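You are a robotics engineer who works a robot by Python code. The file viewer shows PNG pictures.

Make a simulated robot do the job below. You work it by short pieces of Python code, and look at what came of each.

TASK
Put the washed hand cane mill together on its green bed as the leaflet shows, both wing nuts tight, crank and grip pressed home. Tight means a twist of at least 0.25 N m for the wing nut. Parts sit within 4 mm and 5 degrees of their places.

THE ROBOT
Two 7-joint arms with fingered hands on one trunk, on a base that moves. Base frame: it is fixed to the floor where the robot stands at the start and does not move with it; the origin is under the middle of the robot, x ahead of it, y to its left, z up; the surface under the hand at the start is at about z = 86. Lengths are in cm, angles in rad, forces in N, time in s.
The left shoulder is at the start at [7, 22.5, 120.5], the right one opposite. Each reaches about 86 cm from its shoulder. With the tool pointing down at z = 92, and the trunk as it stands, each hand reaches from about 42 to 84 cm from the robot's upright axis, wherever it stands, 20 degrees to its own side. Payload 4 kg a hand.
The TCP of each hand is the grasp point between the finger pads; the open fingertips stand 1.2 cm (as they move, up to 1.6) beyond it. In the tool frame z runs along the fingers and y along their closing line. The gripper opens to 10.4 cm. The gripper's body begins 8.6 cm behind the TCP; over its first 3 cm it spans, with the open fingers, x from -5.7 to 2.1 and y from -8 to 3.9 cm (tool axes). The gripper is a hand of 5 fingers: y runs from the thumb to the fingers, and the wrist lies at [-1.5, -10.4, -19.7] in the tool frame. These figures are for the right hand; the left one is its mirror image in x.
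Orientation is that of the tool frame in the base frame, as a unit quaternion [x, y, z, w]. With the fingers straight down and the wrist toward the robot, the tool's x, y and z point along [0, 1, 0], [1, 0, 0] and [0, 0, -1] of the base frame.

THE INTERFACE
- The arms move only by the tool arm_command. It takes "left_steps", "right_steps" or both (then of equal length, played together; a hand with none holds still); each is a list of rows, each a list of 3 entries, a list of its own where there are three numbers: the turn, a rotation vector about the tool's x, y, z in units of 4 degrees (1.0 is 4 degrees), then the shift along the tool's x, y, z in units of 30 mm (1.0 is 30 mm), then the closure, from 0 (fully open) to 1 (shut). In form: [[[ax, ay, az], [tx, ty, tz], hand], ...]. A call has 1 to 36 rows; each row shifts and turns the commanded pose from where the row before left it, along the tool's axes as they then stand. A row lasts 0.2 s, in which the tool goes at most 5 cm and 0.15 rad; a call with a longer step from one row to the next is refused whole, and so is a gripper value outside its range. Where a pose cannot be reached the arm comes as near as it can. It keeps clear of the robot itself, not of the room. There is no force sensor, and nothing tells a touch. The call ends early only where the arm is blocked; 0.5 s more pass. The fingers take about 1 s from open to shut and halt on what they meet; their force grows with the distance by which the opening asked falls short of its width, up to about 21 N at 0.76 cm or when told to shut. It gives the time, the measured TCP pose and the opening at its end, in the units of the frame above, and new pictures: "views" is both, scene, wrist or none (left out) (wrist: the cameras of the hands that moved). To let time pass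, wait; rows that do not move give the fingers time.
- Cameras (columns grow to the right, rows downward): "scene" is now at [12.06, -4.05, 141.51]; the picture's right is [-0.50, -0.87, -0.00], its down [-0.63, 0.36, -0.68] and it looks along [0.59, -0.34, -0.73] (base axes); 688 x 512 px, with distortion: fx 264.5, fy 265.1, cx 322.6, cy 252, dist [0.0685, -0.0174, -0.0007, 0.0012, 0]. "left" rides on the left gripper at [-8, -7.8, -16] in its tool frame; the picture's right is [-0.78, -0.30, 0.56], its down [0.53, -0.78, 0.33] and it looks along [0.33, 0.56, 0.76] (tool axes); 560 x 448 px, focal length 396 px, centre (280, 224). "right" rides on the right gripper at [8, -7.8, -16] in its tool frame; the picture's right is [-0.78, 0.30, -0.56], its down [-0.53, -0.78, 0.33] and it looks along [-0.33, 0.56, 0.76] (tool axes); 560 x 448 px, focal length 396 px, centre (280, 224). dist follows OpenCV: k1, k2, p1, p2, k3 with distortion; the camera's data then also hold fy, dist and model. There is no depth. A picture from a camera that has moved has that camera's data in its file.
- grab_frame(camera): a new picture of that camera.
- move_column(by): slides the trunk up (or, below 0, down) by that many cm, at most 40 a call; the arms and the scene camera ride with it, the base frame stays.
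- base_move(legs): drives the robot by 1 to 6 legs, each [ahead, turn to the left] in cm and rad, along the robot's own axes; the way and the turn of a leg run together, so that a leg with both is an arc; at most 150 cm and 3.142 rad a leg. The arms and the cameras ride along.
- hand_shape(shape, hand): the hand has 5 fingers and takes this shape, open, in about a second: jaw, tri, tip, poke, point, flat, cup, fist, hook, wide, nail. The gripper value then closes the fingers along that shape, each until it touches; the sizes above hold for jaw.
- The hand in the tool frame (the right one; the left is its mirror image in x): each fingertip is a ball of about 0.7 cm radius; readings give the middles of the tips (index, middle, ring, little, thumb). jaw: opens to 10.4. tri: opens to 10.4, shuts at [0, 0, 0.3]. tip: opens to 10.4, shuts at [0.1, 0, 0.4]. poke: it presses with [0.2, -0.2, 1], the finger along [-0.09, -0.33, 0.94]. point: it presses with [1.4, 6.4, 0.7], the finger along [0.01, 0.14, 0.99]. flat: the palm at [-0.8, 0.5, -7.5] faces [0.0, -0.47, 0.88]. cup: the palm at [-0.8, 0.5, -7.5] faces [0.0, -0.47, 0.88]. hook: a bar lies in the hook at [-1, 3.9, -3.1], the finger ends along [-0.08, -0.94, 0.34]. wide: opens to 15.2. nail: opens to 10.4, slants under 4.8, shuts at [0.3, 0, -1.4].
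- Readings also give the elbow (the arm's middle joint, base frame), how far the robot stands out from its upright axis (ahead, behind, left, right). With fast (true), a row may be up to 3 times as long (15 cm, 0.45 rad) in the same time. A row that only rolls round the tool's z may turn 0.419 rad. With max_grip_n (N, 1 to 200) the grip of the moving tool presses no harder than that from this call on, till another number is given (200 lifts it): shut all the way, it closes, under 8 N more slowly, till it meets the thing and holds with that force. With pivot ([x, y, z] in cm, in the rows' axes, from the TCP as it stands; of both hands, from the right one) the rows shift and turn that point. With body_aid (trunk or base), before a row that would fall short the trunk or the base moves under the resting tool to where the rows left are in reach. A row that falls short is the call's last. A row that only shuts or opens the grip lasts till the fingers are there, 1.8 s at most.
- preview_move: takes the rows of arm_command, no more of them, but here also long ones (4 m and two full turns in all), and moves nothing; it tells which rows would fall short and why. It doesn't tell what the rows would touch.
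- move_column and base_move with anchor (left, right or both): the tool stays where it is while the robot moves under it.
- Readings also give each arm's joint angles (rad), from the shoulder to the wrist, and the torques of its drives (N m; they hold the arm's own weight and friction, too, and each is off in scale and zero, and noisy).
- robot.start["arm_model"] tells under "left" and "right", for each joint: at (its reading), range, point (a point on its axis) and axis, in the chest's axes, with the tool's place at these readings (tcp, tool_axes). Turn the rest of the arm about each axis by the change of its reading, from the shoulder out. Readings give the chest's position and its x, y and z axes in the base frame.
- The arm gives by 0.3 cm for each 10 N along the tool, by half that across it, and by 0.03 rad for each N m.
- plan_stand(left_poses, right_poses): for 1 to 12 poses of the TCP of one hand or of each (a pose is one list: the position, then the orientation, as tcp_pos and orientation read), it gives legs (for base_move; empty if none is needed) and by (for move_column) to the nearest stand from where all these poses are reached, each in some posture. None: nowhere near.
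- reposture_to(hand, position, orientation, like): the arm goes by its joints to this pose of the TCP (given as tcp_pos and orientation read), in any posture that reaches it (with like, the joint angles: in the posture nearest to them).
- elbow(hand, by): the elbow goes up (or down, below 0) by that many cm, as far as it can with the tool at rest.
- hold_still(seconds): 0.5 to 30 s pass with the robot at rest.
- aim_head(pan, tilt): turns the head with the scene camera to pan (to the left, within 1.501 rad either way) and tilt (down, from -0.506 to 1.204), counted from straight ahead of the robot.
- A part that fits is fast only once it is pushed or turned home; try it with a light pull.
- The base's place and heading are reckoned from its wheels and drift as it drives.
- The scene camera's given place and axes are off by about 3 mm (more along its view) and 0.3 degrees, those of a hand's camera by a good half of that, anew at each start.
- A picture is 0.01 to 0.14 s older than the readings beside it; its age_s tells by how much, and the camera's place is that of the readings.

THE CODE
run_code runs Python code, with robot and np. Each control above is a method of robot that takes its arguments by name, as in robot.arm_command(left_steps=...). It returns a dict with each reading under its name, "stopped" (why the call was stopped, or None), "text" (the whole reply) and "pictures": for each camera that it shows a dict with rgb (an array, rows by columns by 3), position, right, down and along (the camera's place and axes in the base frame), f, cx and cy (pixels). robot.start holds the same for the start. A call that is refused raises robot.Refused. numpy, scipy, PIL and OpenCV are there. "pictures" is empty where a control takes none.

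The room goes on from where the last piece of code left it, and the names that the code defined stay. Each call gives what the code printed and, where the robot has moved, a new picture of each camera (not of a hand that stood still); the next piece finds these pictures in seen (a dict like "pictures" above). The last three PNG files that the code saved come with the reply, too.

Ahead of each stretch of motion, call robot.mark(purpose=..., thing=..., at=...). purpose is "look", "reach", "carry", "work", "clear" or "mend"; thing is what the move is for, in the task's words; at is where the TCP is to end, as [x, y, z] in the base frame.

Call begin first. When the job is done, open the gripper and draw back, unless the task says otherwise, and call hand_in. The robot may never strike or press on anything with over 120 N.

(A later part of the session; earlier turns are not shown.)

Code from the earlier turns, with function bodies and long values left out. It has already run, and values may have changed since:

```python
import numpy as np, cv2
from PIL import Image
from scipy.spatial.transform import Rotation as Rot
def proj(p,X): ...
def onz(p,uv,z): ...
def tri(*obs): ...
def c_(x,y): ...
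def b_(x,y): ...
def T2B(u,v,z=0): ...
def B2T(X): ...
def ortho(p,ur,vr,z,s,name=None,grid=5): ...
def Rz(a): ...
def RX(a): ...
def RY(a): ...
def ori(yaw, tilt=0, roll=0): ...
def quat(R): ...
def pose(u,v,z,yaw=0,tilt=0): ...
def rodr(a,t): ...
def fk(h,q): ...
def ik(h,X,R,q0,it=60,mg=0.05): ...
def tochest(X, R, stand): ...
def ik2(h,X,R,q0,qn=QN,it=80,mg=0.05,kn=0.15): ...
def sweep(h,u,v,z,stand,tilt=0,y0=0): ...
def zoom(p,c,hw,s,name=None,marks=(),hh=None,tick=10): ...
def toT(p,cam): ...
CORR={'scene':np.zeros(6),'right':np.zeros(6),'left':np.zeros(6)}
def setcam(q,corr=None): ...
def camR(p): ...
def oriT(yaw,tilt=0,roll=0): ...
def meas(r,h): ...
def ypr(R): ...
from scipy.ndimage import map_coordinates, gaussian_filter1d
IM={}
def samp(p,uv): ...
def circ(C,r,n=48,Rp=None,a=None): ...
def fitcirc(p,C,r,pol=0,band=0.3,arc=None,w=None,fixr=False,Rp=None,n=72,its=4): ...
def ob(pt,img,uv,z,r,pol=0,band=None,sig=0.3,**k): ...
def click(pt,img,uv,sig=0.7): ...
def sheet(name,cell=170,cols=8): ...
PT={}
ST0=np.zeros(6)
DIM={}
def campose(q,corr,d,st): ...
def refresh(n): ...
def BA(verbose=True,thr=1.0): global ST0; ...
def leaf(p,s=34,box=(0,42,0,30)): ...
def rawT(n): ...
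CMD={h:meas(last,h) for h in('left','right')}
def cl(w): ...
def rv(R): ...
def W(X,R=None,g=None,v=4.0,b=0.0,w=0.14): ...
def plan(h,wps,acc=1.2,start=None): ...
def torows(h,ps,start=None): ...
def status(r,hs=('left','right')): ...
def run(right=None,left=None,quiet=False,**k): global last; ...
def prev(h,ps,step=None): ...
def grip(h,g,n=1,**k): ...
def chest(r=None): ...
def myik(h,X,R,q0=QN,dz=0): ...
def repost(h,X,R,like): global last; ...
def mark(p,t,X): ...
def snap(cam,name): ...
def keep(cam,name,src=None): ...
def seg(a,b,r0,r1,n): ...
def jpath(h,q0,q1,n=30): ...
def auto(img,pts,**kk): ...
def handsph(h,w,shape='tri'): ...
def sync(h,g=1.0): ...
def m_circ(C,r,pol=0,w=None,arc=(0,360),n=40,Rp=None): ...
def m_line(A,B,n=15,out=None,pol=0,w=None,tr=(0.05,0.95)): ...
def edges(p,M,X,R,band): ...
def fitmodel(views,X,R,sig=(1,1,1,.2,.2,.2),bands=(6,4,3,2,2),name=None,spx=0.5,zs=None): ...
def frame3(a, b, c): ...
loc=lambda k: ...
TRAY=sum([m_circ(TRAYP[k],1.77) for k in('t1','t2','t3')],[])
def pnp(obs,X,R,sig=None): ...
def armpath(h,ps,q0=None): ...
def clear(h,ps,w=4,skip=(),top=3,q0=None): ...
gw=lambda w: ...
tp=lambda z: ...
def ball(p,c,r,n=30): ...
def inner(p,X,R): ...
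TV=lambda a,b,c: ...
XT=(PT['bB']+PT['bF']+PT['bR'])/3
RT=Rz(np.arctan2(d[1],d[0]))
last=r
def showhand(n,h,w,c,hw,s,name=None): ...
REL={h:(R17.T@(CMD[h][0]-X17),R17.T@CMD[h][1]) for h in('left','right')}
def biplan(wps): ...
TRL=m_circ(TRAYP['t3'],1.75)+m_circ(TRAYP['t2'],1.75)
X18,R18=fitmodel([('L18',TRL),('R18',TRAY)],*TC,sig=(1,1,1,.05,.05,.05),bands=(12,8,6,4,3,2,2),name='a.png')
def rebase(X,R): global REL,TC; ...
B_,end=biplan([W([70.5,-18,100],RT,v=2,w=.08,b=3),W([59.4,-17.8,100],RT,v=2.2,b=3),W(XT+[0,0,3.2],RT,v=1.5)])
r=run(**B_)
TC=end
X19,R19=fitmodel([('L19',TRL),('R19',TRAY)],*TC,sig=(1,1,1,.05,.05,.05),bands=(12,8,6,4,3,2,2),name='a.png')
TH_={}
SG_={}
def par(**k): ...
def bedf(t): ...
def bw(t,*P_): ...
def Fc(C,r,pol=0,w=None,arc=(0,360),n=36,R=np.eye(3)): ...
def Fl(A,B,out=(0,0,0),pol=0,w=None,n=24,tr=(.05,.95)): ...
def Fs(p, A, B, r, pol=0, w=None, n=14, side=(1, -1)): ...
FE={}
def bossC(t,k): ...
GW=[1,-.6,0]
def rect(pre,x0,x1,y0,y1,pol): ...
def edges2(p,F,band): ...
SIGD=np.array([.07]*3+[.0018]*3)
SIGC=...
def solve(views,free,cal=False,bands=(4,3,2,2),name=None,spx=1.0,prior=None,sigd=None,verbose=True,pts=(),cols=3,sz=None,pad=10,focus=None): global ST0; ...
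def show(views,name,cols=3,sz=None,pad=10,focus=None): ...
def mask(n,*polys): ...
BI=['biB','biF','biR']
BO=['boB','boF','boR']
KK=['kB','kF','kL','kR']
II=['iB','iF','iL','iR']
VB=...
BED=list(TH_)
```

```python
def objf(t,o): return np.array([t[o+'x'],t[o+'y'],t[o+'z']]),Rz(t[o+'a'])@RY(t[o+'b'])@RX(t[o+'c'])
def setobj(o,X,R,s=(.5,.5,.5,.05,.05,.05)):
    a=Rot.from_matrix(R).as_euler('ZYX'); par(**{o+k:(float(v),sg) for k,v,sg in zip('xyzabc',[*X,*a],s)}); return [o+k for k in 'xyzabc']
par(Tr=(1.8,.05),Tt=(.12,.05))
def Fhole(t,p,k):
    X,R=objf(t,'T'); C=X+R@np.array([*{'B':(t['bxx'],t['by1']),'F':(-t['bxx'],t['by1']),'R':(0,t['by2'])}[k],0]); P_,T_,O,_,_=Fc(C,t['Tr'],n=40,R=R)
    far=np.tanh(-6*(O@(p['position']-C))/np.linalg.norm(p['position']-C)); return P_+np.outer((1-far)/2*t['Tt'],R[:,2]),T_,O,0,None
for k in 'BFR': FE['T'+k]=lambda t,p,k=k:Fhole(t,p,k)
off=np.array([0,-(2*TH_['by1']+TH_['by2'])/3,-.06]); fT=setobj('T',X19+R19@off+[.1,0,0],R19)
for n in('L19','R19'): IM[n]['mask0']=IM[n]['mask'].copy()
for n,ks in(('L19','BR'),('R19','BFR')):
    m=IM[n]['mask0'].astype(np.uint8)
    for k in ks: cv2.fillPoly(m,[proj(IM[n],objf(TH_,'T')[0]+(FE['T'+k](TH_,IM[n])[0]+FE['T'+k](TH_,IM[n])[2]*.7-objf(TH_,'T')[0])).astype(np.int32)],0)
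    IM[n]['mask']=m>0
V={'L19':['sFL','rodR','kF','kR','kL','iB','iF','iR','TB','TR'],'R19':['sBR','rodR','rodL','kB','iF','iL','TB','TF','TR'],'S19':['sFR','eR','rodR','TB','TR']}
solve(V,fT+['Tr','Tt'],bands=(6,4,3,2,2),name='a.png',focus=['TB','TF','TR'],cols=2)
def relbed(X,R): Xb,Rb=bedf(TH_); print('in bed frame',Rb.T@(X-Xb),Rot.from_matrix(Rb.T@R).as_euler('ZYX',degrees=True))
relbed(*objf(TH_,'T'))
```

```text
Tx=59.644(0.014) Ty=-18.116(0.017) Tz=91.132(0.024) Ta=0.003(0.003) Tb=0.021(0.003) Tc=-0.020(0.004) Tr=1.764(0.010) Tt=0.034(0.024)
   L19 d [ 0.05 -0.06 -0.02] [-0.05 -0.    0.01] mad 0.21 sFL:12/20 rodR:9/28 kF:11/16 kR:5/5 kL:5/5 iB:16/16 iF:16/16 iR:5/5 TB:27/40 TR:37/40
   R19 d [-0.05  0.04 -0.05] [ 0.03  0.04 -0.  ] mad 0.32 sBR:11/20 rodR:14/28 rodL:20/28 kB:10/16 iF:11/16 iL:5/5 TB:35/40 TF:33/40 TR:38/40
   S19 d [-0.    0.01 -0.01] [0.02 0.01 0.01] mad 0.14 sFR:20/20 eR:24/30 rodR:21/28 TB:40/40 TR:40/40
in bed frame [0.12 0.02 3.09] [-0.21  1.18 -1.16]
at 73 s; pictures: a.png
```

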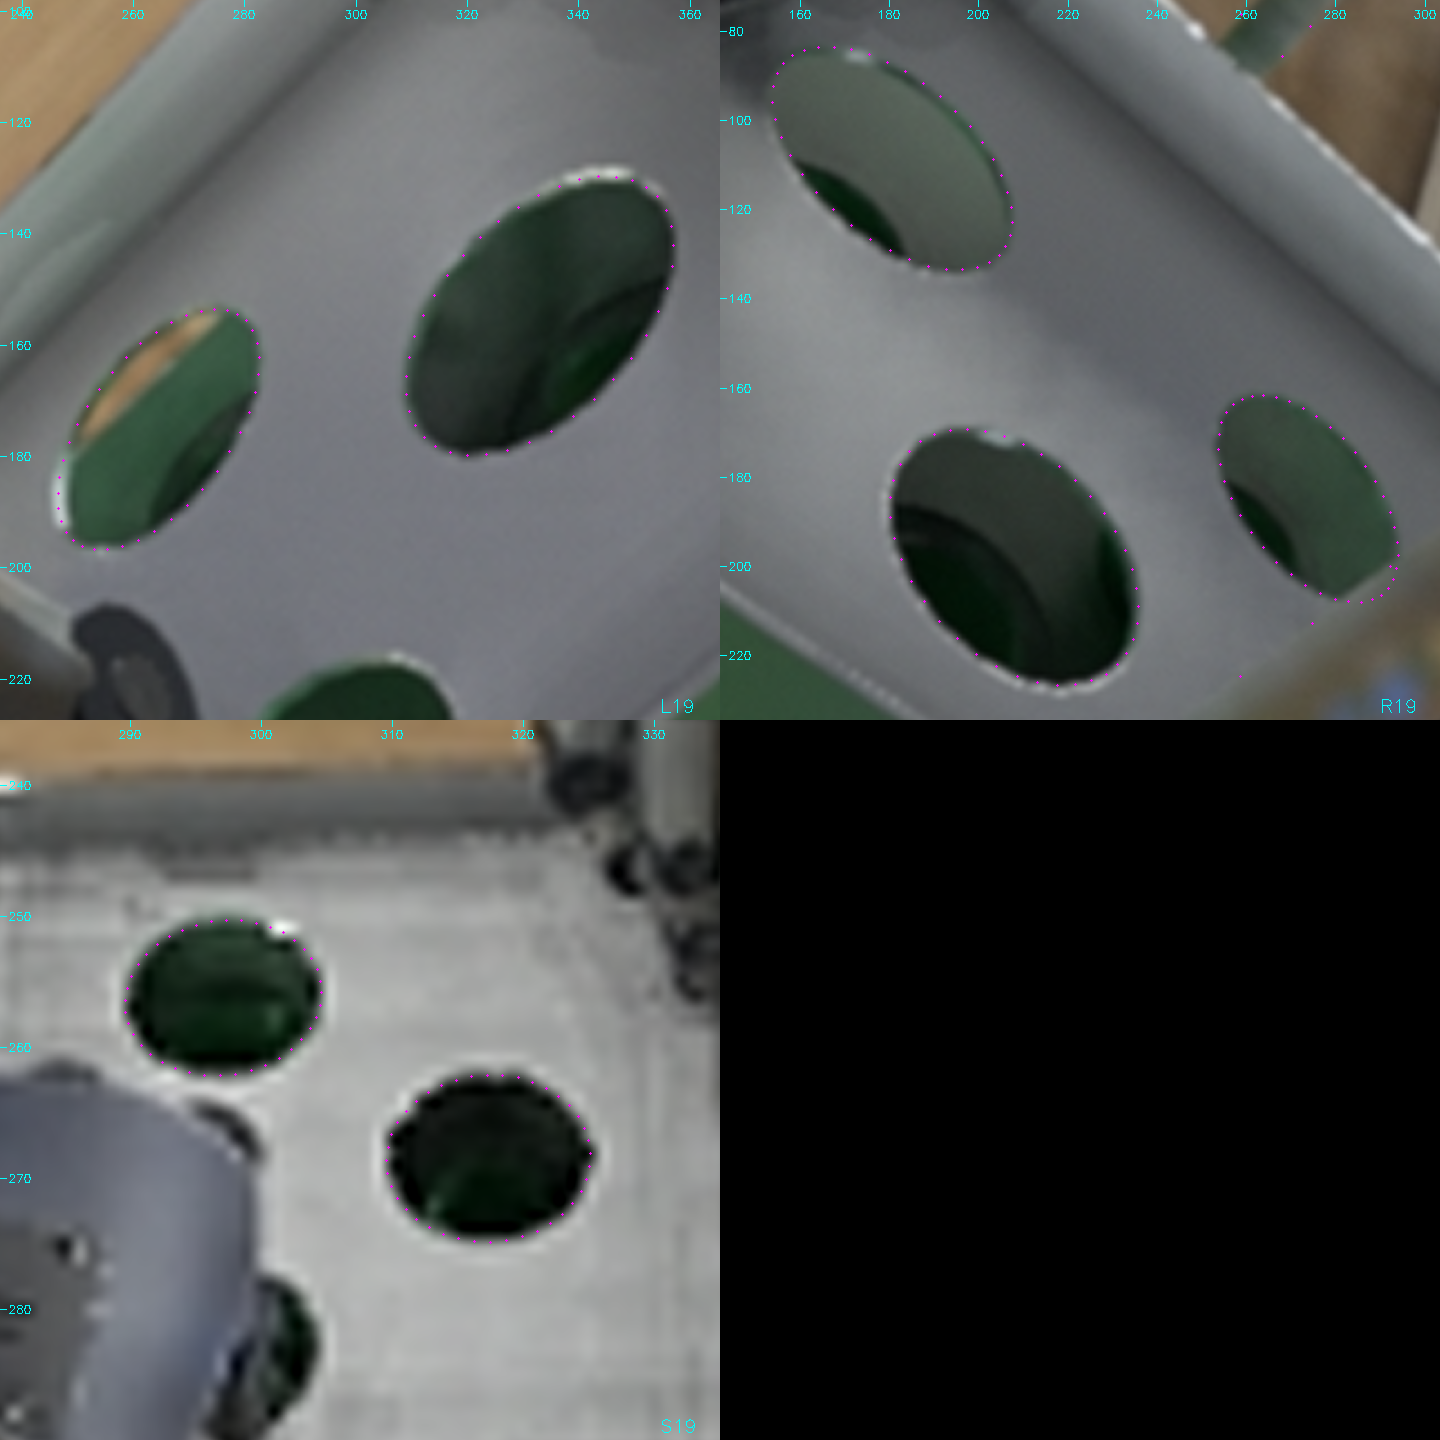

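```python
rebase(*objf(TH_,'T')); Xb,Rb=bedf(TH_)
B_,end=biplan([W(Xb+[0,0,1.8],Rb,v=.6,w=.02),W(Xb+[0,0,.9],Rb,v=.3)])
r=run(**B_); TC=end; print(r['right_fingertips'],r['left_fingertips'])
snap('left','L20'); snap('right','R20'); snap('scene','S20')
IM['L20']['mask']=IM['L19']['mask']; IM['R20']['mask']=IM['R19']['mask']
setobj('T',*TC)
V={'L20':['sFL','rodR','kF','kR','kL','iB','iF','iR','TB','TR','biR'],'R20':['sBR','rodR','rodL','kB','iF','iL','TB','TF','TR','biR','biF'],'S20':['sFR','eR','rodR','TB','TR']}
solve(V,fT,bands=(6,4,3,2,2),name='a.png',focus=['TB','TF','TR'],cols=2); relbed(*objf(TH_,'T'))
```

```text
right X [ 63.93 -25.14  90.31] ypr [90.96 12.49 -4.25] err [-0.1   0.    0.05] [-0.2   0.18 -0.06] w 0.01 q [ 0.87  0.93 -1.08  1.87  1.67 -0.86 -0.79]
left X [ 52.11 -15.06  90.22] ypr [-6.66 11.54  4.29] err [-0.08  0.01  0.06] [-0.27 -0.03  0.11] w 0.0 q [ 0.98  0.41 -1.61  2.35  0.12 -1.78  1.42]
t 75.2 chest [ 14.5 -21.8 120.4] stopped None
[[1.04, 0.37, 0.43], [-0.89, 0.41, 0.4], [-2.49, -0.39, -6.56], [-3.69, -0.65, -6.99], [-0.05, -0.67, 0.17]] [[-1.12, 0.53, 0.37], [0.99, 0.3, 0.27], [2.51, -0.4, -6.6], [3.61, -0.65, -7.16], [-0.08, -0.65, 0.38]]
Tx=59.474(0.014) Ty=-18.189(0.018) Tz=88.979(0.018) Ta=0.012(0.003) Tb=-0.002(0.004) Tc=-0.013(0.004)
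   L20 d [-0.11 -0.04 -0.05] [-0.03  0.08 -0.02] mad 0.25 sFL:14/20 rodR:3/28 kF:9/16 kR:3/5 kL:4/5 iB:16/16 iF:16/16 iR:5/5 TB:27/40 TR:23/40 biR:22/28
   R20 d [0.05 0.02 0.02] [-0.05 -0.06  0.02] mad 0.39 sBR:11/20 rodR:17/28 rodL:15/28 kB:10/16 iF:9/16 iL:5/5 TB:20/40 TF:29/40 TR:25/40 biR:18/28 biF:15/28
   S20 d [ 0.  0. -0.] [ 0.   -0.   -0.01] mad 0.23 sFR:20/20 eR:22/30 rodR:21/28 TB:36/40 TR:36/40
in bed frame [-0.05 -0.05  0.94] [ 0.28 -0.13 -0.74]
at 75 s; pictures: scene, right, left, a.png
```

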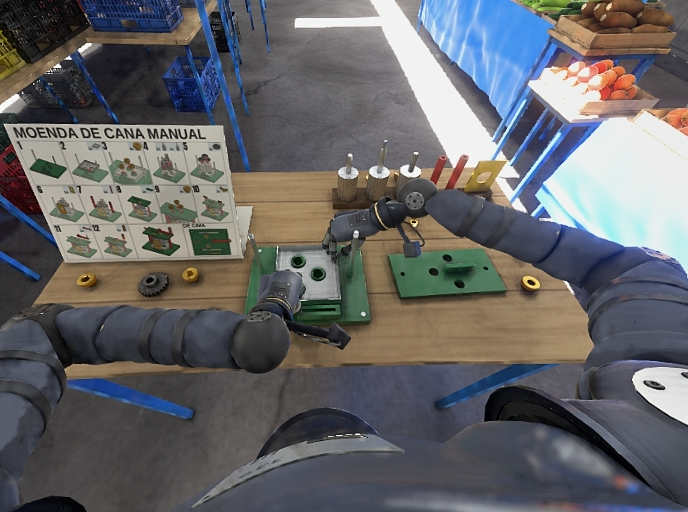

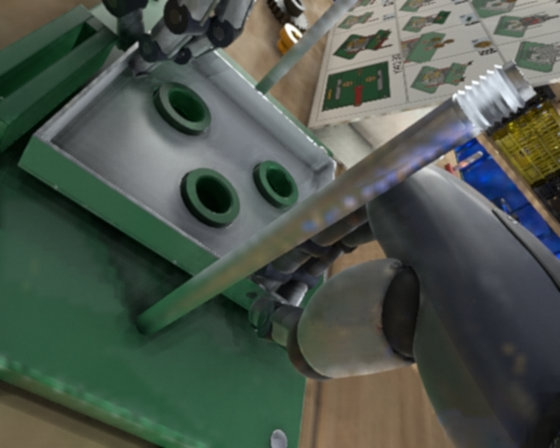

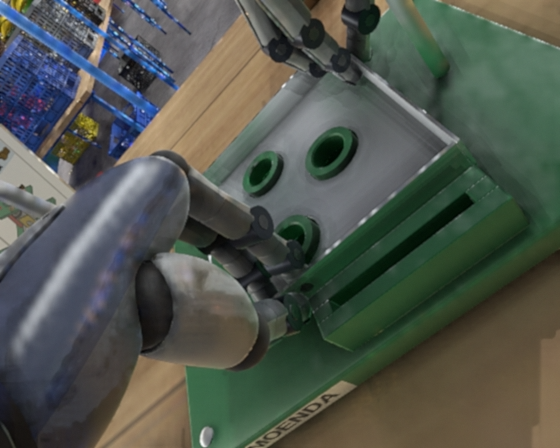

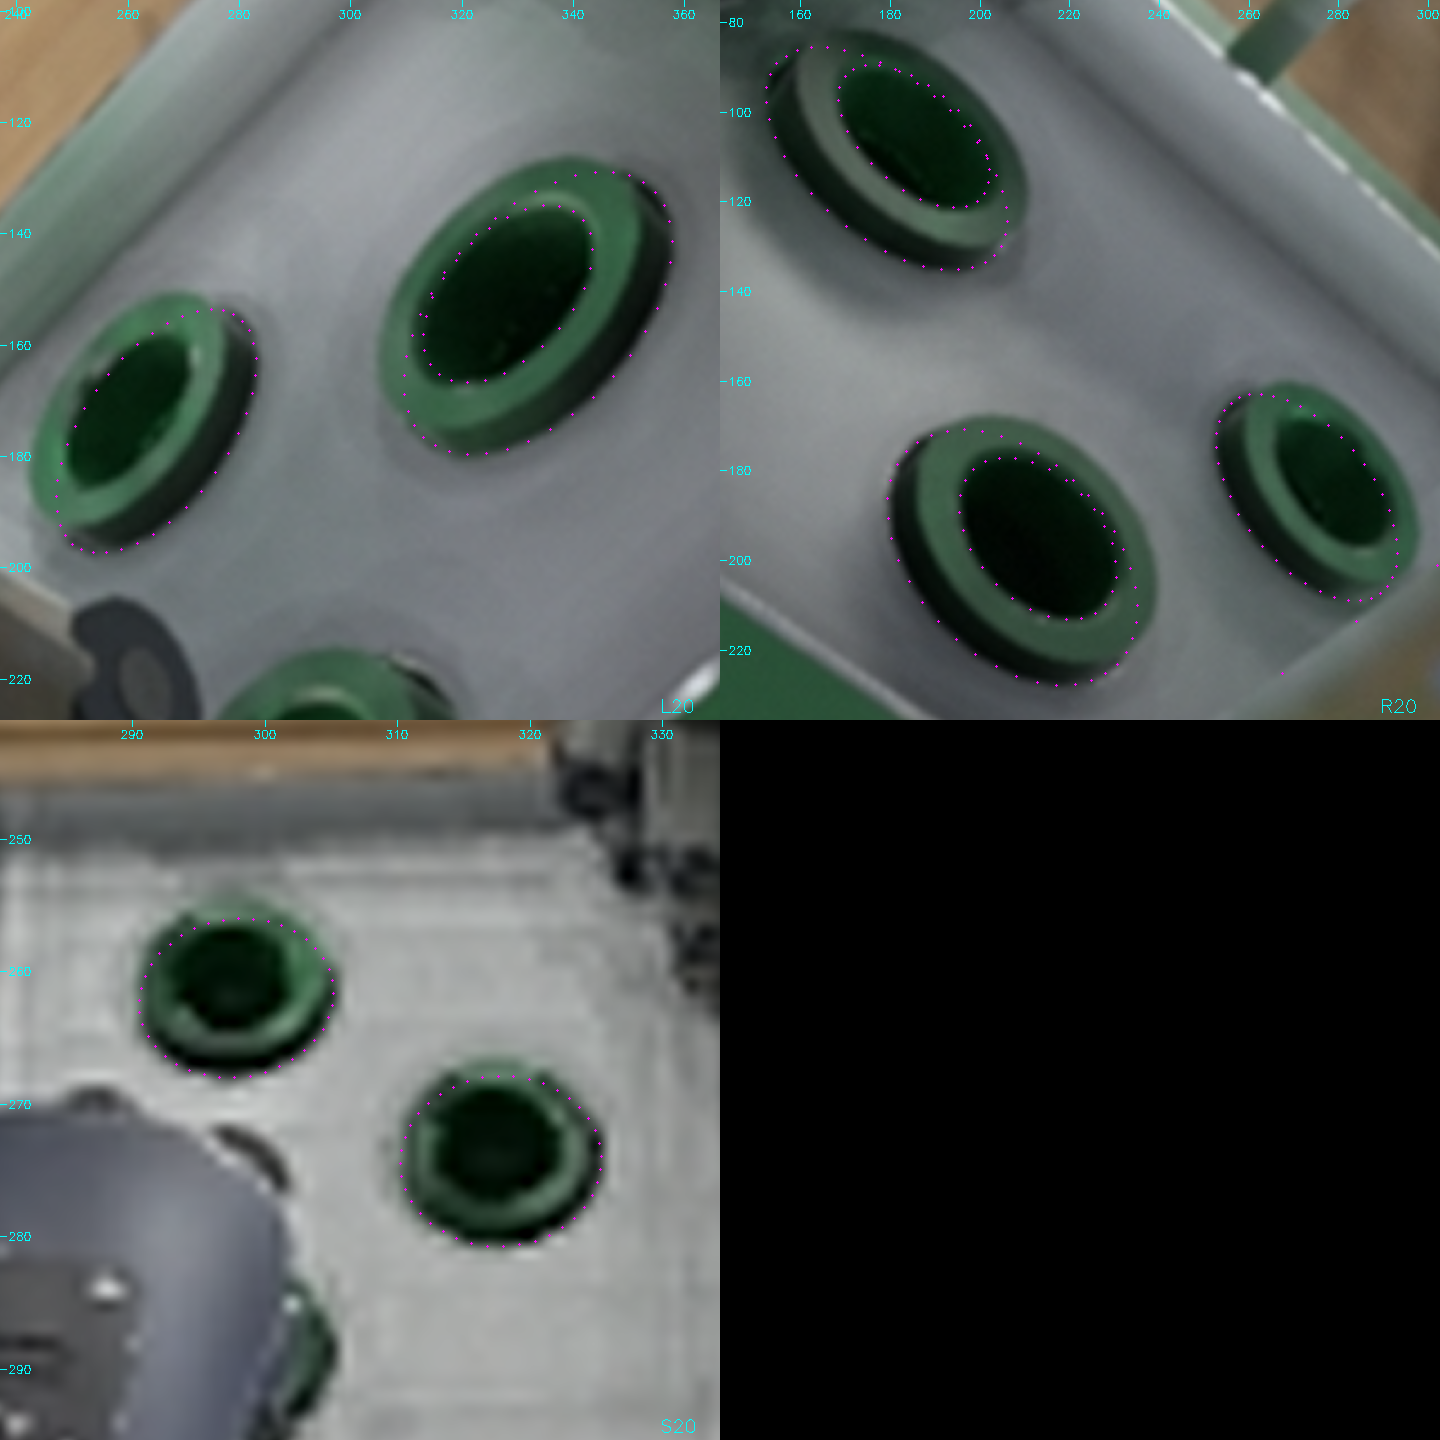

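```python
rebase(*objf(TH_,'T'))
B_,end=biplan([W(Xb+[0,0,.3],Rb,v=.3)]); r=run(**B_,quiet=True)
mark('clear','tray',CMD['right'][0]+[0,0,8])
r=run(right=[(*CMD['right'],cl(2.0))],left=[(*CMD['left'],cl(1.8))])
def vcam(h,X,R):
    p=dict(IM['R9' if h=='right' else 'L9']); Xa,Ra=p['tool']; p.pop('mask',None); p['pos0']=X+R@Ra.T@(p['pos0']-Xa); p['R0']=p['R0']@Ra@R.T; return setcam(p)
XW,RW=np.array([76.5,-36.5,103.]),oriT(104,18); print(proj(vcam('right',XW,RW),[bossC(TH_,k) for k in 'BFR']))
XB=PT['B']+[.2,0,0]; XLw=XB+[-1,0,7]
psr=plan('right',[W(CMD['right'][0]+[0.3,0,3],v=1.2,b=1.5),W([67.5,-26,101],b=4),W(XW,RW)])
psl=plan('left',[W(CMD['left'][0]+[0,0,3],v=1.2,b=1.5),W([49.5,-14,99],b=4),W([49.5,2,99],oriT(-10),cl(5),b=6),W(XLw,oriT(-10),cl(5.2),v=3)])
print(clear('right',psr,2)); print(clear('left',psl,5)); prev('right',psr); prev('left',psl)
```

```text
right X [ 63.84 -25.22  89.64] ypr [91.08 13.41 -4.2 ] err [-0.21 -0.09  0.12] [-0.01  0.11  0.35] w 2.08 q [ 0.85  0.93 -1.07  1.85  1.69 -0.84 -0.83]
left X [ 51.92 -14.9   89.73] ypr [-7.25 11.3   5.14] err [-0.34  0.1   0.15] [-0.16 -0.02 -0.03] w 1.89 q [ 0.98  0.41 -1.62  2.34  0.11 -1.77  1.41]
t 78.5 chest [ 14.37 -21.74 120.3 ] stopped None
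[[162.36 150.06]
 [106.71  99.88]
 [105.45 139.82]]
([('rodR', (1.2, 0, [0, -1, -10])), ('r2t', (5.8, 10, [-4, -1, -6])), ('r1t', (9.0, 10, [-4, 2, -4]))], 'IK ok', [1.23, 0.76, -0.93, 1.04, 2.1, -1.62, -1.35], 'elbow', [52.0, -60.0, 113.0])
([('rodL', (4.2, 6, [1, 4, -3])), ('leaflet', (5.6, 14, [1, 3, 0])), ('rodR', (10.5, 0, [-1, 4, -3]))], 'IK FAILS at 5', [2.2, 0.94, -2.56, 2.12, 0.97, -0.58, 1.14], 'elbow', [30.0, 30.0, 131.0])
right 11 rows: ['every row is in reach']
left 15 rows: ['left hand would fall short: row 6, 7, 8, 9 (row 6: joint 4, 6 at its end (1 is at the shoulder); short by 3.1 cm and 0.035 rad; another posture of the arm reaches the last pose; with body_aid the robot looks for a place from which the rows are in reach)']
at 79 s; pictures: scene, right, left
```

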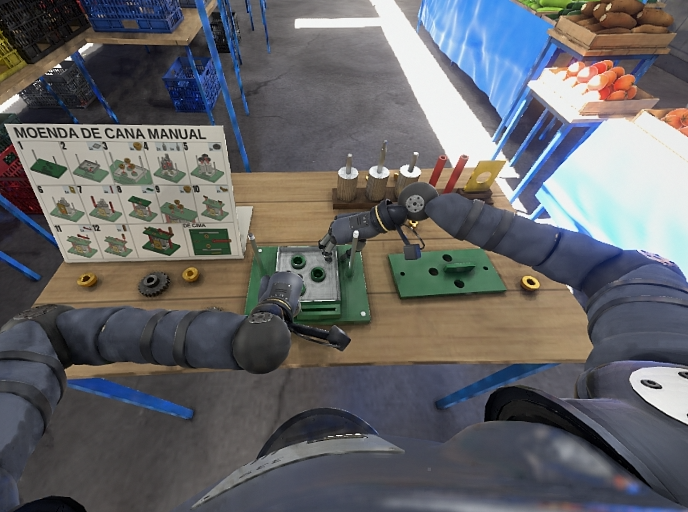

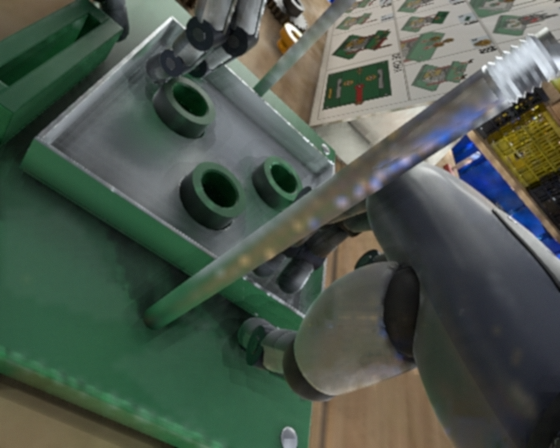

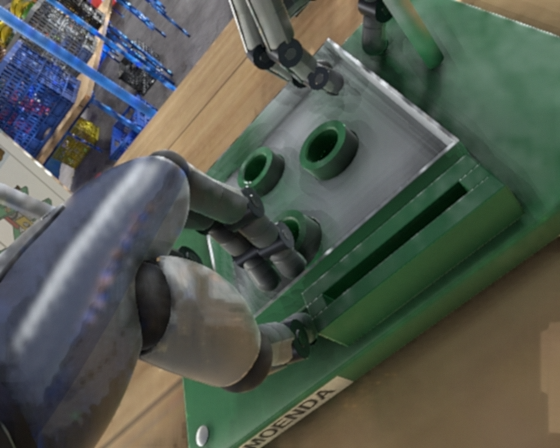

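```python
psl=plan('left',[W(CMD['left'][0]+[0,0,3],v=1.2,b=1.5),W([53,-14.5,97.5],oriT(-15,-4),b=3),W([52.5,1,97.5],oriT(-15,-8),cl(4),b=6),W(XLw,oriT(-10),cl(5.2),v=3)])
print(clear('left',psl,4)); prev('left',psl)
A=armpath('left',psl); print(np.array([a[0] for a in A[::2]]))
```

```text
([('rodL', (0.7, 7, [1, 4, -3])), ('leaflet', (6.0, 14, [1, 3, 0])), ('rodR', (10.5, 4, [-1, 4, -3]))], 'IK ok', [0.97, 1.11, -1.05, 2.12, 0.96, -1.14, 0.65], 'elbow', [26.0, 32.0, 112.0])
left 15 rows: ['every row is in reach']
[[ 0.99  0.4  -1.6   2.35  0.15 -1.79  1.39]
 [ 1.03  0.39 -1.54  2.37  0.22 -1.82  1.37]
 [ 1.08  0.43 -1.37  2.35  0.53 -1.76  1.27]
 [ 1.12  0.58 -1.21  2.34  0.84 -1.67  1.1 ]
 [ 1.09  0.84 -1.12  2.36  0.97 -1.54  0.94]
 [ 1.04  1.02 -1.07  2.3   1.01 -1.39  0.78]
 [ 0.99  1.09 -1.06  2.19  0.98 -1.23  0.69]
 [ 0.97  1.11 -1.05  2.12  0.96 -1.14  0.65]]
at 79 s; pictures: scene
```

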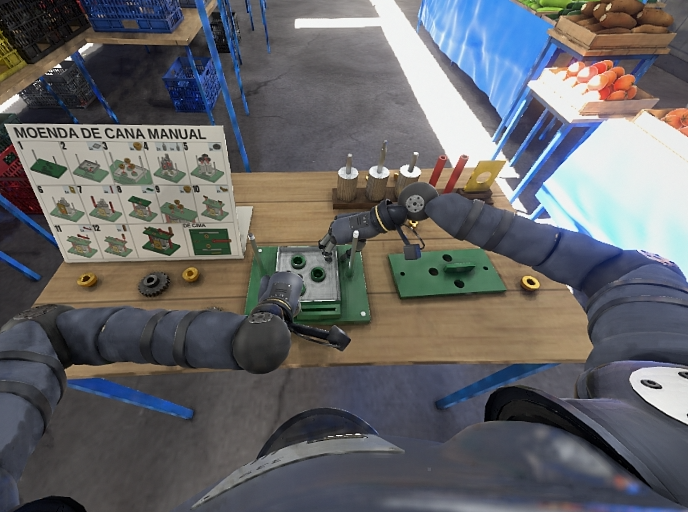

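```python
psl=plan('left',[W(CMD['left'][0]+[0,0,3],v=1.2,b=1.5),W([51.3,-14,95.5],oriT(-15,-2),b=3),W([51,1,95.5],oriT(-15,-5),cl(4),b=5),W(XLw,oriT(-10),cl(5.2),v=3)])
print(clear('left',psl,4)); prev('left',psl)
mark('reach','bush',XB); r=run(right=psr,left=psl); print(r['left_fingertips'])
snap('left','L21'); snap('right','R21'); snap('scene','S21')
```

```text
([('rodL', (2.1, 6, [1, 4, -3])), ('leaflet', (6.0, 13, [1, 3, 0])), ('rodR', (10.6, 0, [-1, 4, -3]))], 'IK ok', [1.04, 1.13, -1.13, 2.12, 0.97, -1.11, 0.67], 'elbow', [26.0, 33.0, 113.0])
left 14 rows: ['every row is in reach']
right X [ 76.61 -36.54 102.87] ypr [103.82  18.     0.25] err [ 0.11 -0.04 -0.13] [-0.06  0.23 -0.1 ] w 2.09 q [ 1.22  0.76 -0.92  1.04  2.1  -1.62 -1.35]
left X [59.93  9.23 95.02] ypr [-9.85  0.26 -0.01] err [-0.19 -0.09  0.02] [-0.05 -0.25  0.15] w 5.16 q [ 1.02  1.13 -1.14  2.13  0.95 -1.1   0.68]
t 82.4 chest [ 14.5  -21.78 120.67] stopped None
[[-0.92, 3.36, 0.36], [0.77, 3.34, 0.43], [2.5, -0.74, -5.55], [3.56, -0.83, -6.2], [0.01, -3.36, 0.27]]
at 82 s; pictures: scene, right, left
```

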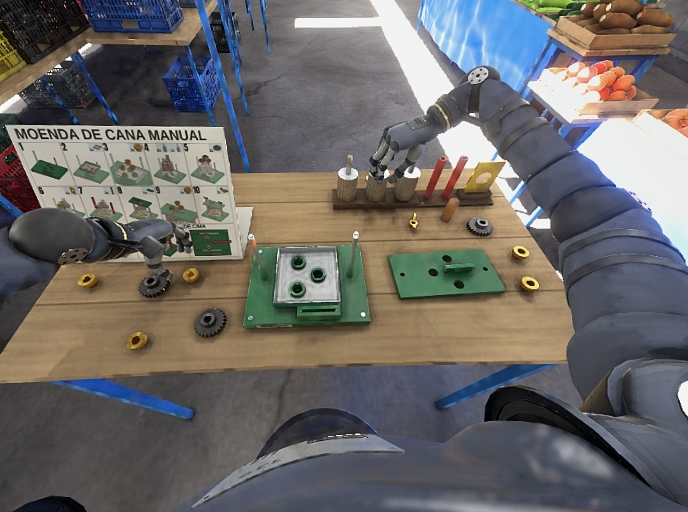

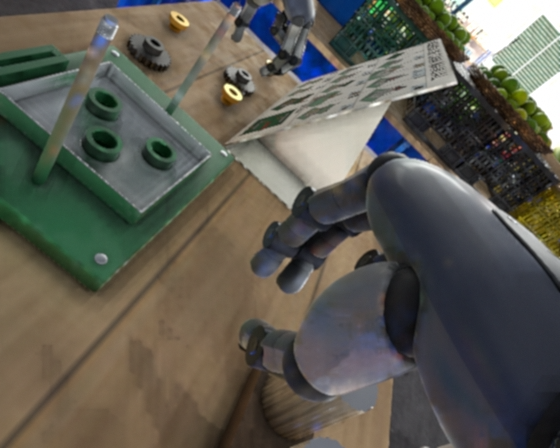

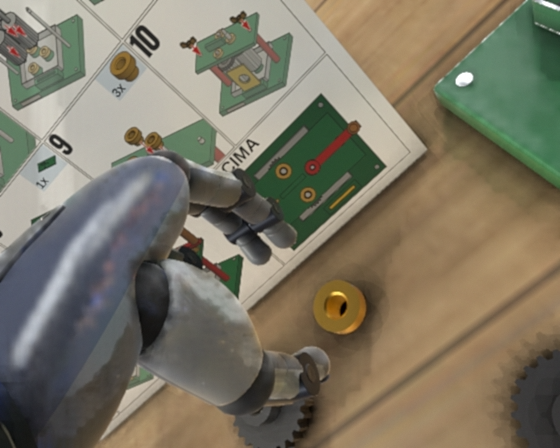

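```python
par(fr=(1.7,.05),fh=(.8,.2),fi=(.75,.1),fb=(1.05,.1),fH=(2.0,.2))
def bushfe(o):
    def C(t,z): X,R=objf(t,o); return X+R[:,2]*z,R
    FE[o+'o']=lambda t,p:Fc(C(t,0)[0],t['fr'],0,R=C(t,0)[1],n=40)
    FE[o+'i']=lambda t,p:Fc(C(t,0)[0],t['fi'],0,R=C(t,0)[1],n=24)
    def near(t,p,z,r,half=80,n=20):
        c,R=C(t,z); d=R.T@(p['position']-c); a=np.degrees(np.arctan2(d[1],d[0])); return Fc(c,r,0,arc=(a-half,a+half),R=R,n=n)
    FE[o+'l']=lambda t,p:near(t,p,-t['fh'],t['fr']); FE[o+'b']=lambda t,p:near(t,p,-t['fH'],t['fb'],60,10)
for k in 'ABC': bushfe(k); setobj(k,PT[k]+[.2,0,0],np.eye(3))
V=dict(VB); V.pop('L19'); V.pop('R19'); 
V['R9']=V['R9']+['Bo','Bl','Co','Ao']; V['R21']=['sBR','sFL','eB','rodL','rodR','boB','boR','boF']+BI+['Bo','Bl','Co','Cl','iB','iF']
V['L21']=['sBL','eB','Bo','Bi','Bl']; V['L3']=['sBL','eB','Bo','Bi','Bl']; V['L0']=['Bo','Ao','Ai']; V['S21']=['sFL','sFR','eB','eL','eR','rodL','rodR','Bo','Co','Ao']+BI+II; V['S2']=V['S2']+['Bo','Co','Ao']
V['L20']=['sFL','kF','kR','iB','iF','iR','biR','biB','boB','boR']; V['R20']=['sBR','rodR','rodL','iF','iL','biR','biF','biB','boB','boR','boF']
solve(V,BED+['fr','fh','fi']+[k+a for k in 'ABC' for a in 'xyz'],cal=True,bands=(4,3,2,2))
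show({k:V[k] for k in('L21','L3','R21','R9','S21','L0')},'a.png',focus=['Bo','Bl'])
T=[]
for n,r_ in[('L21',last),('R21',last)]:
    h=IM[n]['cam']; X,R=IM[n]['tool']; p=setcam(dict(IM[n])); tips=X+np.array(r_[h+'_fingertips'])@R.T
    T.append(zoom(p,proj(p,X+R@[0,0,.3]),80,4.5,marks=[ball(p,c,.7) for c in tips[[0,1,4]]]))
Image.fromarray(np.hstack(T)).save('b.png')
```

```text
scene [-0.14  0.17 -0.9 ] [ 0.29 -0.17  0.05] +- [0.12 0.15 0.16] [0.13 0.11 0.1 ]
right [ 0.08 -0.13  0.18] [ 0.14 -0.05 -0.02] +- [0.09 0.09 0.12] [0.08 0.07 0.08]
left [ 0.17 -0.03  0.03] [ 0.15 -0.12 -0.13] +- [0.09 0.09 0.1 ] [0.09 0.11 0.08]
bx=59.464(0.074) by=-18.103(0.075) bz=87.840(0.107) byaw=0.008(0.002) hx1=9.380(0.023) hx0=-11.100(0.500) hy=13.332(0.030) sx1=7.961(0.021) sx0=-9.677(0.026) sy=11.976(0.026) sz=0.270(0.024) bxx=3.686(0.010) by1=2.189(0.014) by2=-2.490(0.015) bh=1.474(0.025) ri=1.112(0.005) ro=1.699(0.006) ry=9.963(0.024) rr=0.469(0.005) kx0=-10.549(0.027) kx1=-8.380(0.023) ky0=-6.951(0.030) ky1=2.020(0.043) kz=2.334(0.032) ix0=-9.799(0.023) ix1=-9.147(0.022) iy0=-5.989(0.028) iy1=0.995(0.029) fr=1.667(0.008) fh=0.860(0.032) fi=0.768(0.014) Ax=60.292(0.118) Ay=32.004(0.138) Az=87.835(0.136) Bx=60.967(0.089) By=9.394(0.093) Bz=87.981(0.115) Cx=45.826(0.099) Cy=15.581(0.115) Cz=87.960(0.119)
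   R0 d [ 0.   -0.04 -0.02] [-0.05 -0.03 -0.03] mad 0.18 sBL:20/20 sBR:20/20 sFR:20/20 eB:40/40 eR:26/30 eL:24/30 rodL:25/28 rodR:27/28 biB:28/28 biF:26/28 biR:27/28 boB:28/28 boF:27/28 boR:28/28 kB:16/16 kF:16/16 kL:5/5 kR:5/5 iB:16/16 iF:16/16 iL:5/5 iR:5/5
   R9 d [ 0.04  0.01 -0.01] [0.08 0.   0.02] mad 0.26 sBL:18/20 sBR:20/20 sFL:15/20 biB:25/28 biF:22/28 boB:22/28 eL:23/30 eB:35/40 rodL:25/28 rodR:27/28 kB:15/16 kL:3/5 iB:14/16 iF:12/16 iL:5/5 Bo:40/40 Bl:4/20 Co:38/40 Ao:36/40
   S2 d [ 0.   -0.   -0.01] [ 0.03 -0.01  0.01] mad 0.16 sFL:20/20 sFR:20/20 eB:39/40 eL:29/30 eR:24/30 rodL:24/28 rodR:25/28 biB:28/28 biF:28/28 biR:28/28 iB:16/16 iF:16/16 iL:5/5 iR:5/5 Bo:40/40 Co:32/40 Ao:32/40
   S9 d [-0.01  0.01 -0.01] [-0.   -0.01 -0.03] mad 0.18 sFL:20/20 sFR:20/20 eB:23/40 eL:29/30 eR:26/30 rodL:23/28 rodR:27/28 biB:28/28 biF:28/28 biR:28/28 iB:16/16 iF:16/16 iL:5/5 iR:5/5
   L18 d [-0.   -0.02  0.  ] [-0.02  0.01  0.01] mad 0.21 sBL:20/20 biB:23/28 boB:24/28 eB:36/40 eL:7/30 rodL:3/28
   L15 d [0.03 0.04 0.05] [ 0.04 -0.   -0.05] mad 0.25 biB:19/28 boB:24/28 eB:16/40 rodL:13/28
   R14 d [0.04 0.03 0.01] [ 0.05 -0.01  0.04] mad 0.18 sBR:20/20 sFL:16/20 biF:21/28 boF:18/28 eL:22/30 rodL:23/28 rodR:25/28 kB:15/16 kL:3/5 iB:15/16 iF:12/16 iL:5/5
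   R21 d [-0.04 -0.09 -0.01] [-0.01  0.03 -0.11] mad 0.20 sBR:20/20 sFL:15/20 eB:39/40 rodL:25/28 rodR:23/28 boB:16/28 boR:21/28 boF:19/28 biB:23/28 biF:28/28 biR:28/28 Bo:40/40 Bl:11/20 Co:36/40 Cl:19/20 iB:14/16 iF:13/16
   L21 d [-0.02  0.    0.01] [ 0.01  0.04 -0.01] mad 0.20 sBL:20/20 eB:10/40 Bo:34/40 Bi:10/24 Bl:20/20
   L3 d [ 0.04  0.   -0.03] [ 0.   -0.07  0.04] mad 0.20 sBL:20/20 eB:16/40 Bo:40/40 Bi:11/24 Bl:14/20
   L0 d [ 0.04  0.01 -0.01] [ 0.03 -0.07  0.02] mad 0.25 Bo:35/40 Ao:35/40 Ai:24/24
   S21 d [-0.01  0.01  0.  ] [ 0.01 -0.    0.03] mad 0.18 sFL:20/20 sFR:20/20 eB:19/40 eL:29/30 eR:25/30 rodL:22/28 rodR:17/28 Bo:37/40 Co:34/40 Ao:36/40 biB:22/28 biF:28/28 biR:27/28 iB:16/16 iF:16/16 iL:5/5 iR:5/5
   L20 d [-0.05 -0.04 -0.02] [-0.01  0.04 -0.06] mad 0.29 sFL:14/20 kF:7/16 kR:3/5 iB:16/16 iF:16/16 iR:5/5 biR:21/28 biB:22/28 boB:22/28 boR:23/28
   R20 d [-0.02  0.06  0.04] [-0.02 -0.    0.06] mad 0.32 sBR:11/20 rodR:12/28 rodL:14/28 iF:13/16 iL:5/5 biR:16/28 biF:12/28 biB:18/28 boB:26/28 boR:26/28 boF:26/28
at 82 s; pictures: a.png, b.png
```

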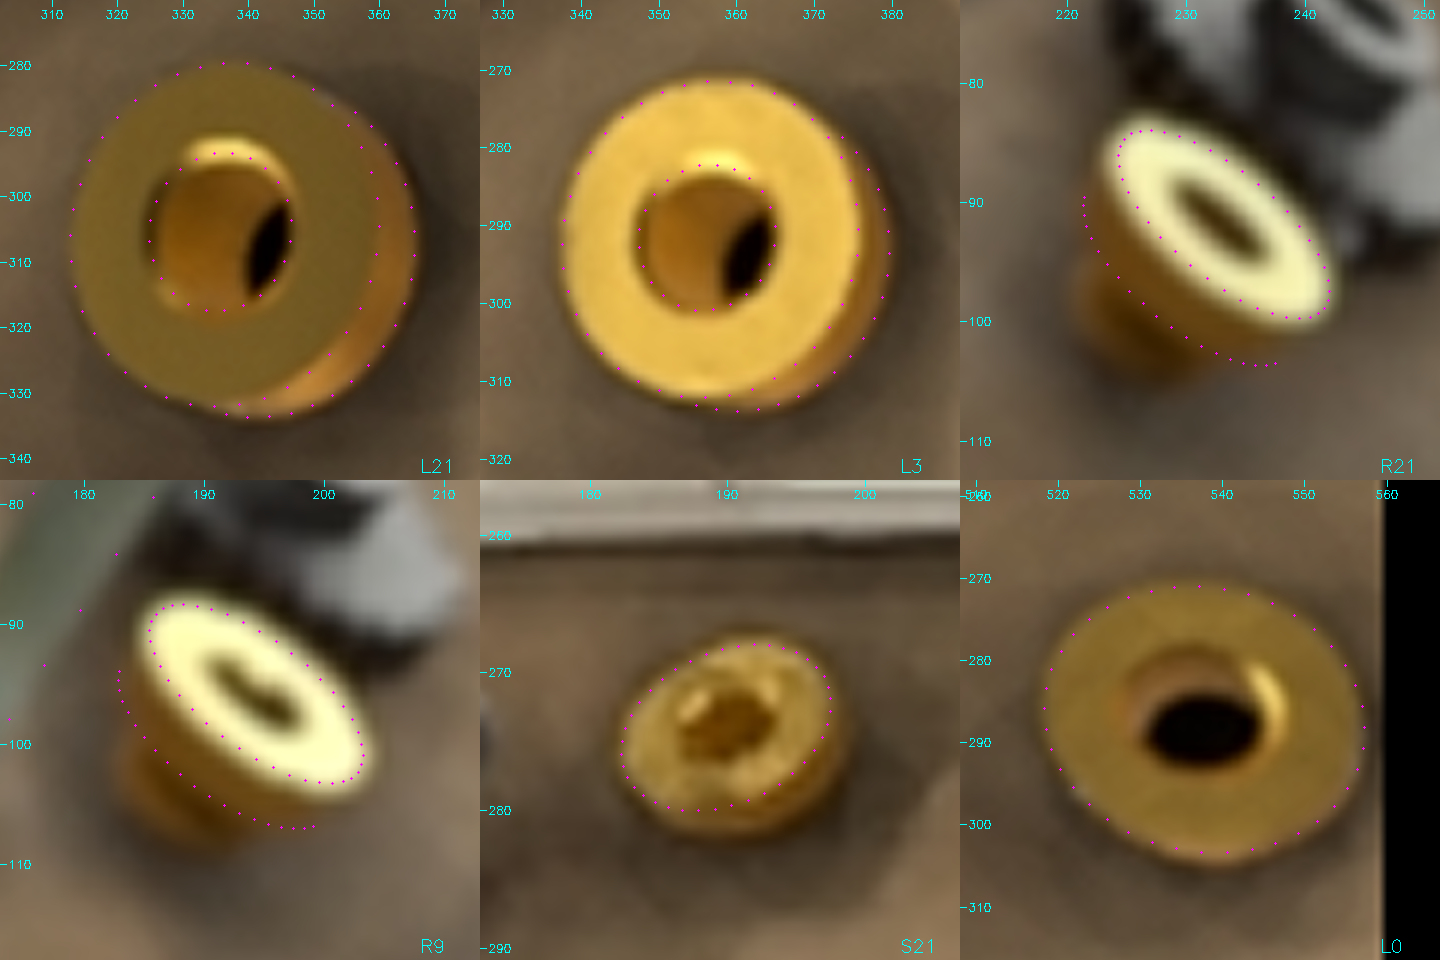

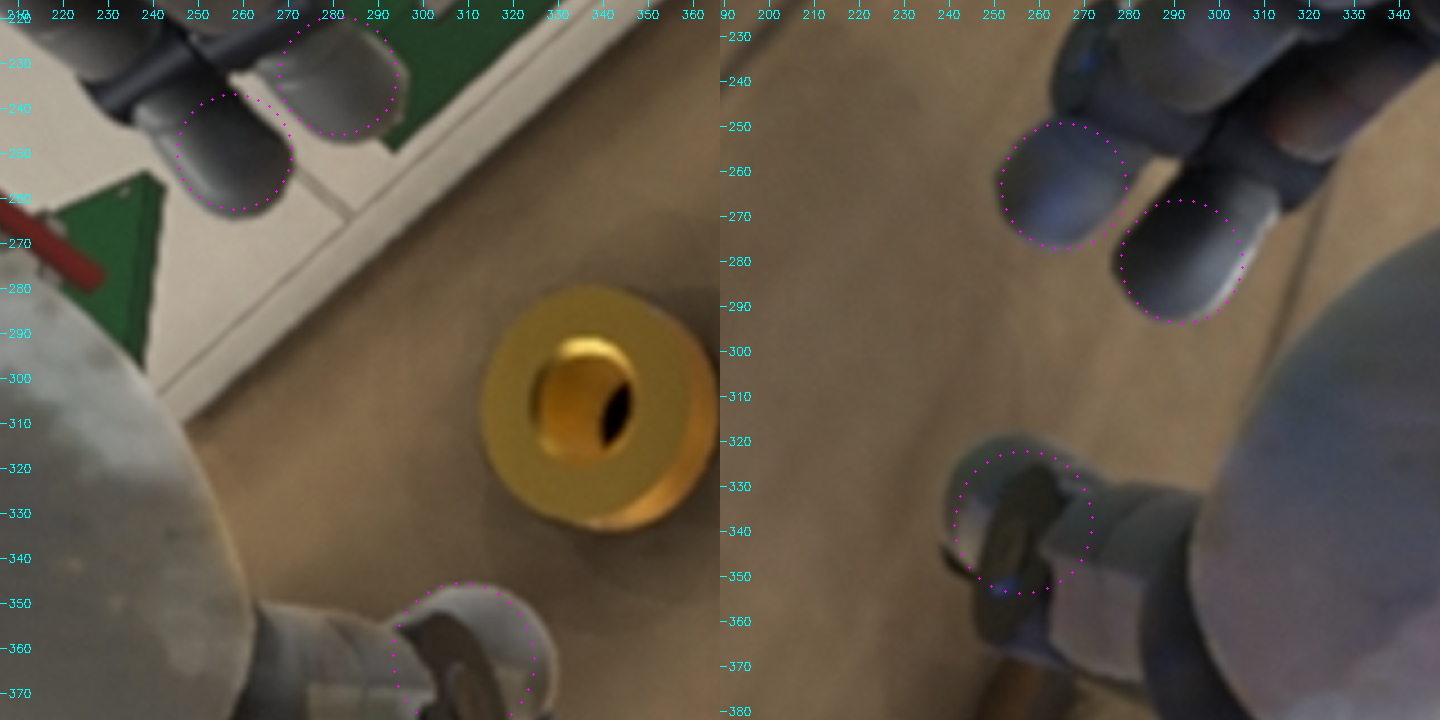

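```python
def bushgrasp(o,R): X=objf(TH_,o)[0]; return X-0.1*R[:,1]+[0,0,-.08]
Rg=oriT(-10); Xg=bushgrasp('B',Rg); print(Xg)
r=run(left=plan('left',[W(Xg+[0,0,2.5],Rg,v=2,b=1),W(Xg,Rg,cl(4.8),v=1)]))
r=grip('left',1.0,max_grip_n=10); print(r['left_fingertips'])
snap('left','L22'); snap('right','R22')
fB=setobj('B',*objf(TH_,'B'),s=(.3,.3,.1,1e-3,.05,.05))
solve({'L22':['sBL','eB','Bo','Bl'],'R22':['sBR','sFL','eB','rodL','rodR']+BI+['Bo']},fB,bands=(6,4,3,2),name='a.png',focus=['Bo'],pad=25)
```

```text
[60.87  9.41 87.9 ]
code19:34: RuntimeWarning: divide by zero encountered in divide
  tt=np.r_[0,np.cumsum(d/v)]; m=max(1,int(np.ceil(tt[-1]-1e-6))); ss=np.interp(np.arange(1,m+1)*tt[-1]/m,tt,s)
Traceback (most recent call last):
  File "code61", line 4, in <module>
    r=run(left=plan('left',[W(Xg+[0,0,2.5],Rg,v=2,b=1),W(Xg,Rg,cl(4.8),v=1)]))
               ~~~~^^^^^^^^^^^^^^^^^^^^^^^^^^^^^^^^^^^^^^^^^^^^^^^^^^^^^^^^^^
  File "code19", line 34, in plan
    tt=np.r_[0,np.cumsum(d/v)]; m=max(1,int(np.ceil(tt[-1]-1e-6))); ss=np.interp(np.arange(1,m+1)*tt[-1]/m,tt,s)
                                        ~~~^^^^^^^^^^^^^^^^^^^^^^
OverflowError: cannot convert float infinity to integer
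at 82 s; pictures: none, as the robot has not moved
```

```python
def W(X,R=None,g=None,v=4.0,b=0.0,w=0.14): return dict(X=np.array(X,float),R=R,g=g,v=float(v),b=float(b),w=float(w))
r=run(left=plan('left',[W(Xg+[0,0,2.5],Rg,v=2,b=1),W(Xg,Rg,cl(4.8),v=1)]))
r=grip('left',1.0,max_grip_n=10); print(r['left_fingertips'])
snap('left','L22'); snap('right','R22')
fB=setobj('B',*objf(TH_,'B'),s=(.3,.3,.1,1e-3,.05,.05))
solve({'L22':['sBL','eB','Bo','Bl'],'R22':['sBR','sFL','eB','rodL','rodR']+BI+['Bo']},fB,bands=(6,4,3,2),name='a.png',focus=['Bo'],pad=25)
```

```text
left X [60.71  9.38 87.76] ypr [-9.85  0.15  0.05] err [-0.16 -0.03 -0.14] [ 0.02 -0.16  0.15] w 4.79 q [ 0.89  1.08 -1.19  2.03  0.8  -0.97  0.7 ]
t 84.1 chest [ 14.51 -21.78 120.67] stopped None
left X [60.7   9.4  87.73] ypr [-9.85  0.15  0.05] err [-0.17 -0.01 -0.17] [ 0.02 -0.16  0.15] w 2.62 q [ 0.89  1.08 -1.19  2.03  0.8  -0.97  0.7 ]
t 85.8 chest [ 14.51 -21.78 120.67] stopped None
[[-0.98, 1.84, 0.39], [0.93, 1.97, 0.43], [2.48, -0.69, -6.03], [3.58, -0.76, -6.59], [0.02, -2.17, 0.33]]
Bx=60.580(0.049) By=9.468(0.079) Bz=87.990(0.052) Ba=-0.000(0.001) Bb=0.010(0.020) Bc=0.028(0.018)
   L22 d [ 0.04  0.03 -0.04] [ 0.03 -0.03  0.  ] mad 0.74 sBL:0/20 eB:0/40 Bo:11/40 Bl:8/20
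   R22 d [-0.04 -0.08  0.01] [-0.03  0.03 -0.09] mad 0.18 sBR:20/20 sFL:16/20 eB:40/40 rodL:22/28 rodR:25/28 biB:23/28 biF:26/28 biR:28/28 Bo:35/40
at 86 s; pictures: scene, left, a.png
```

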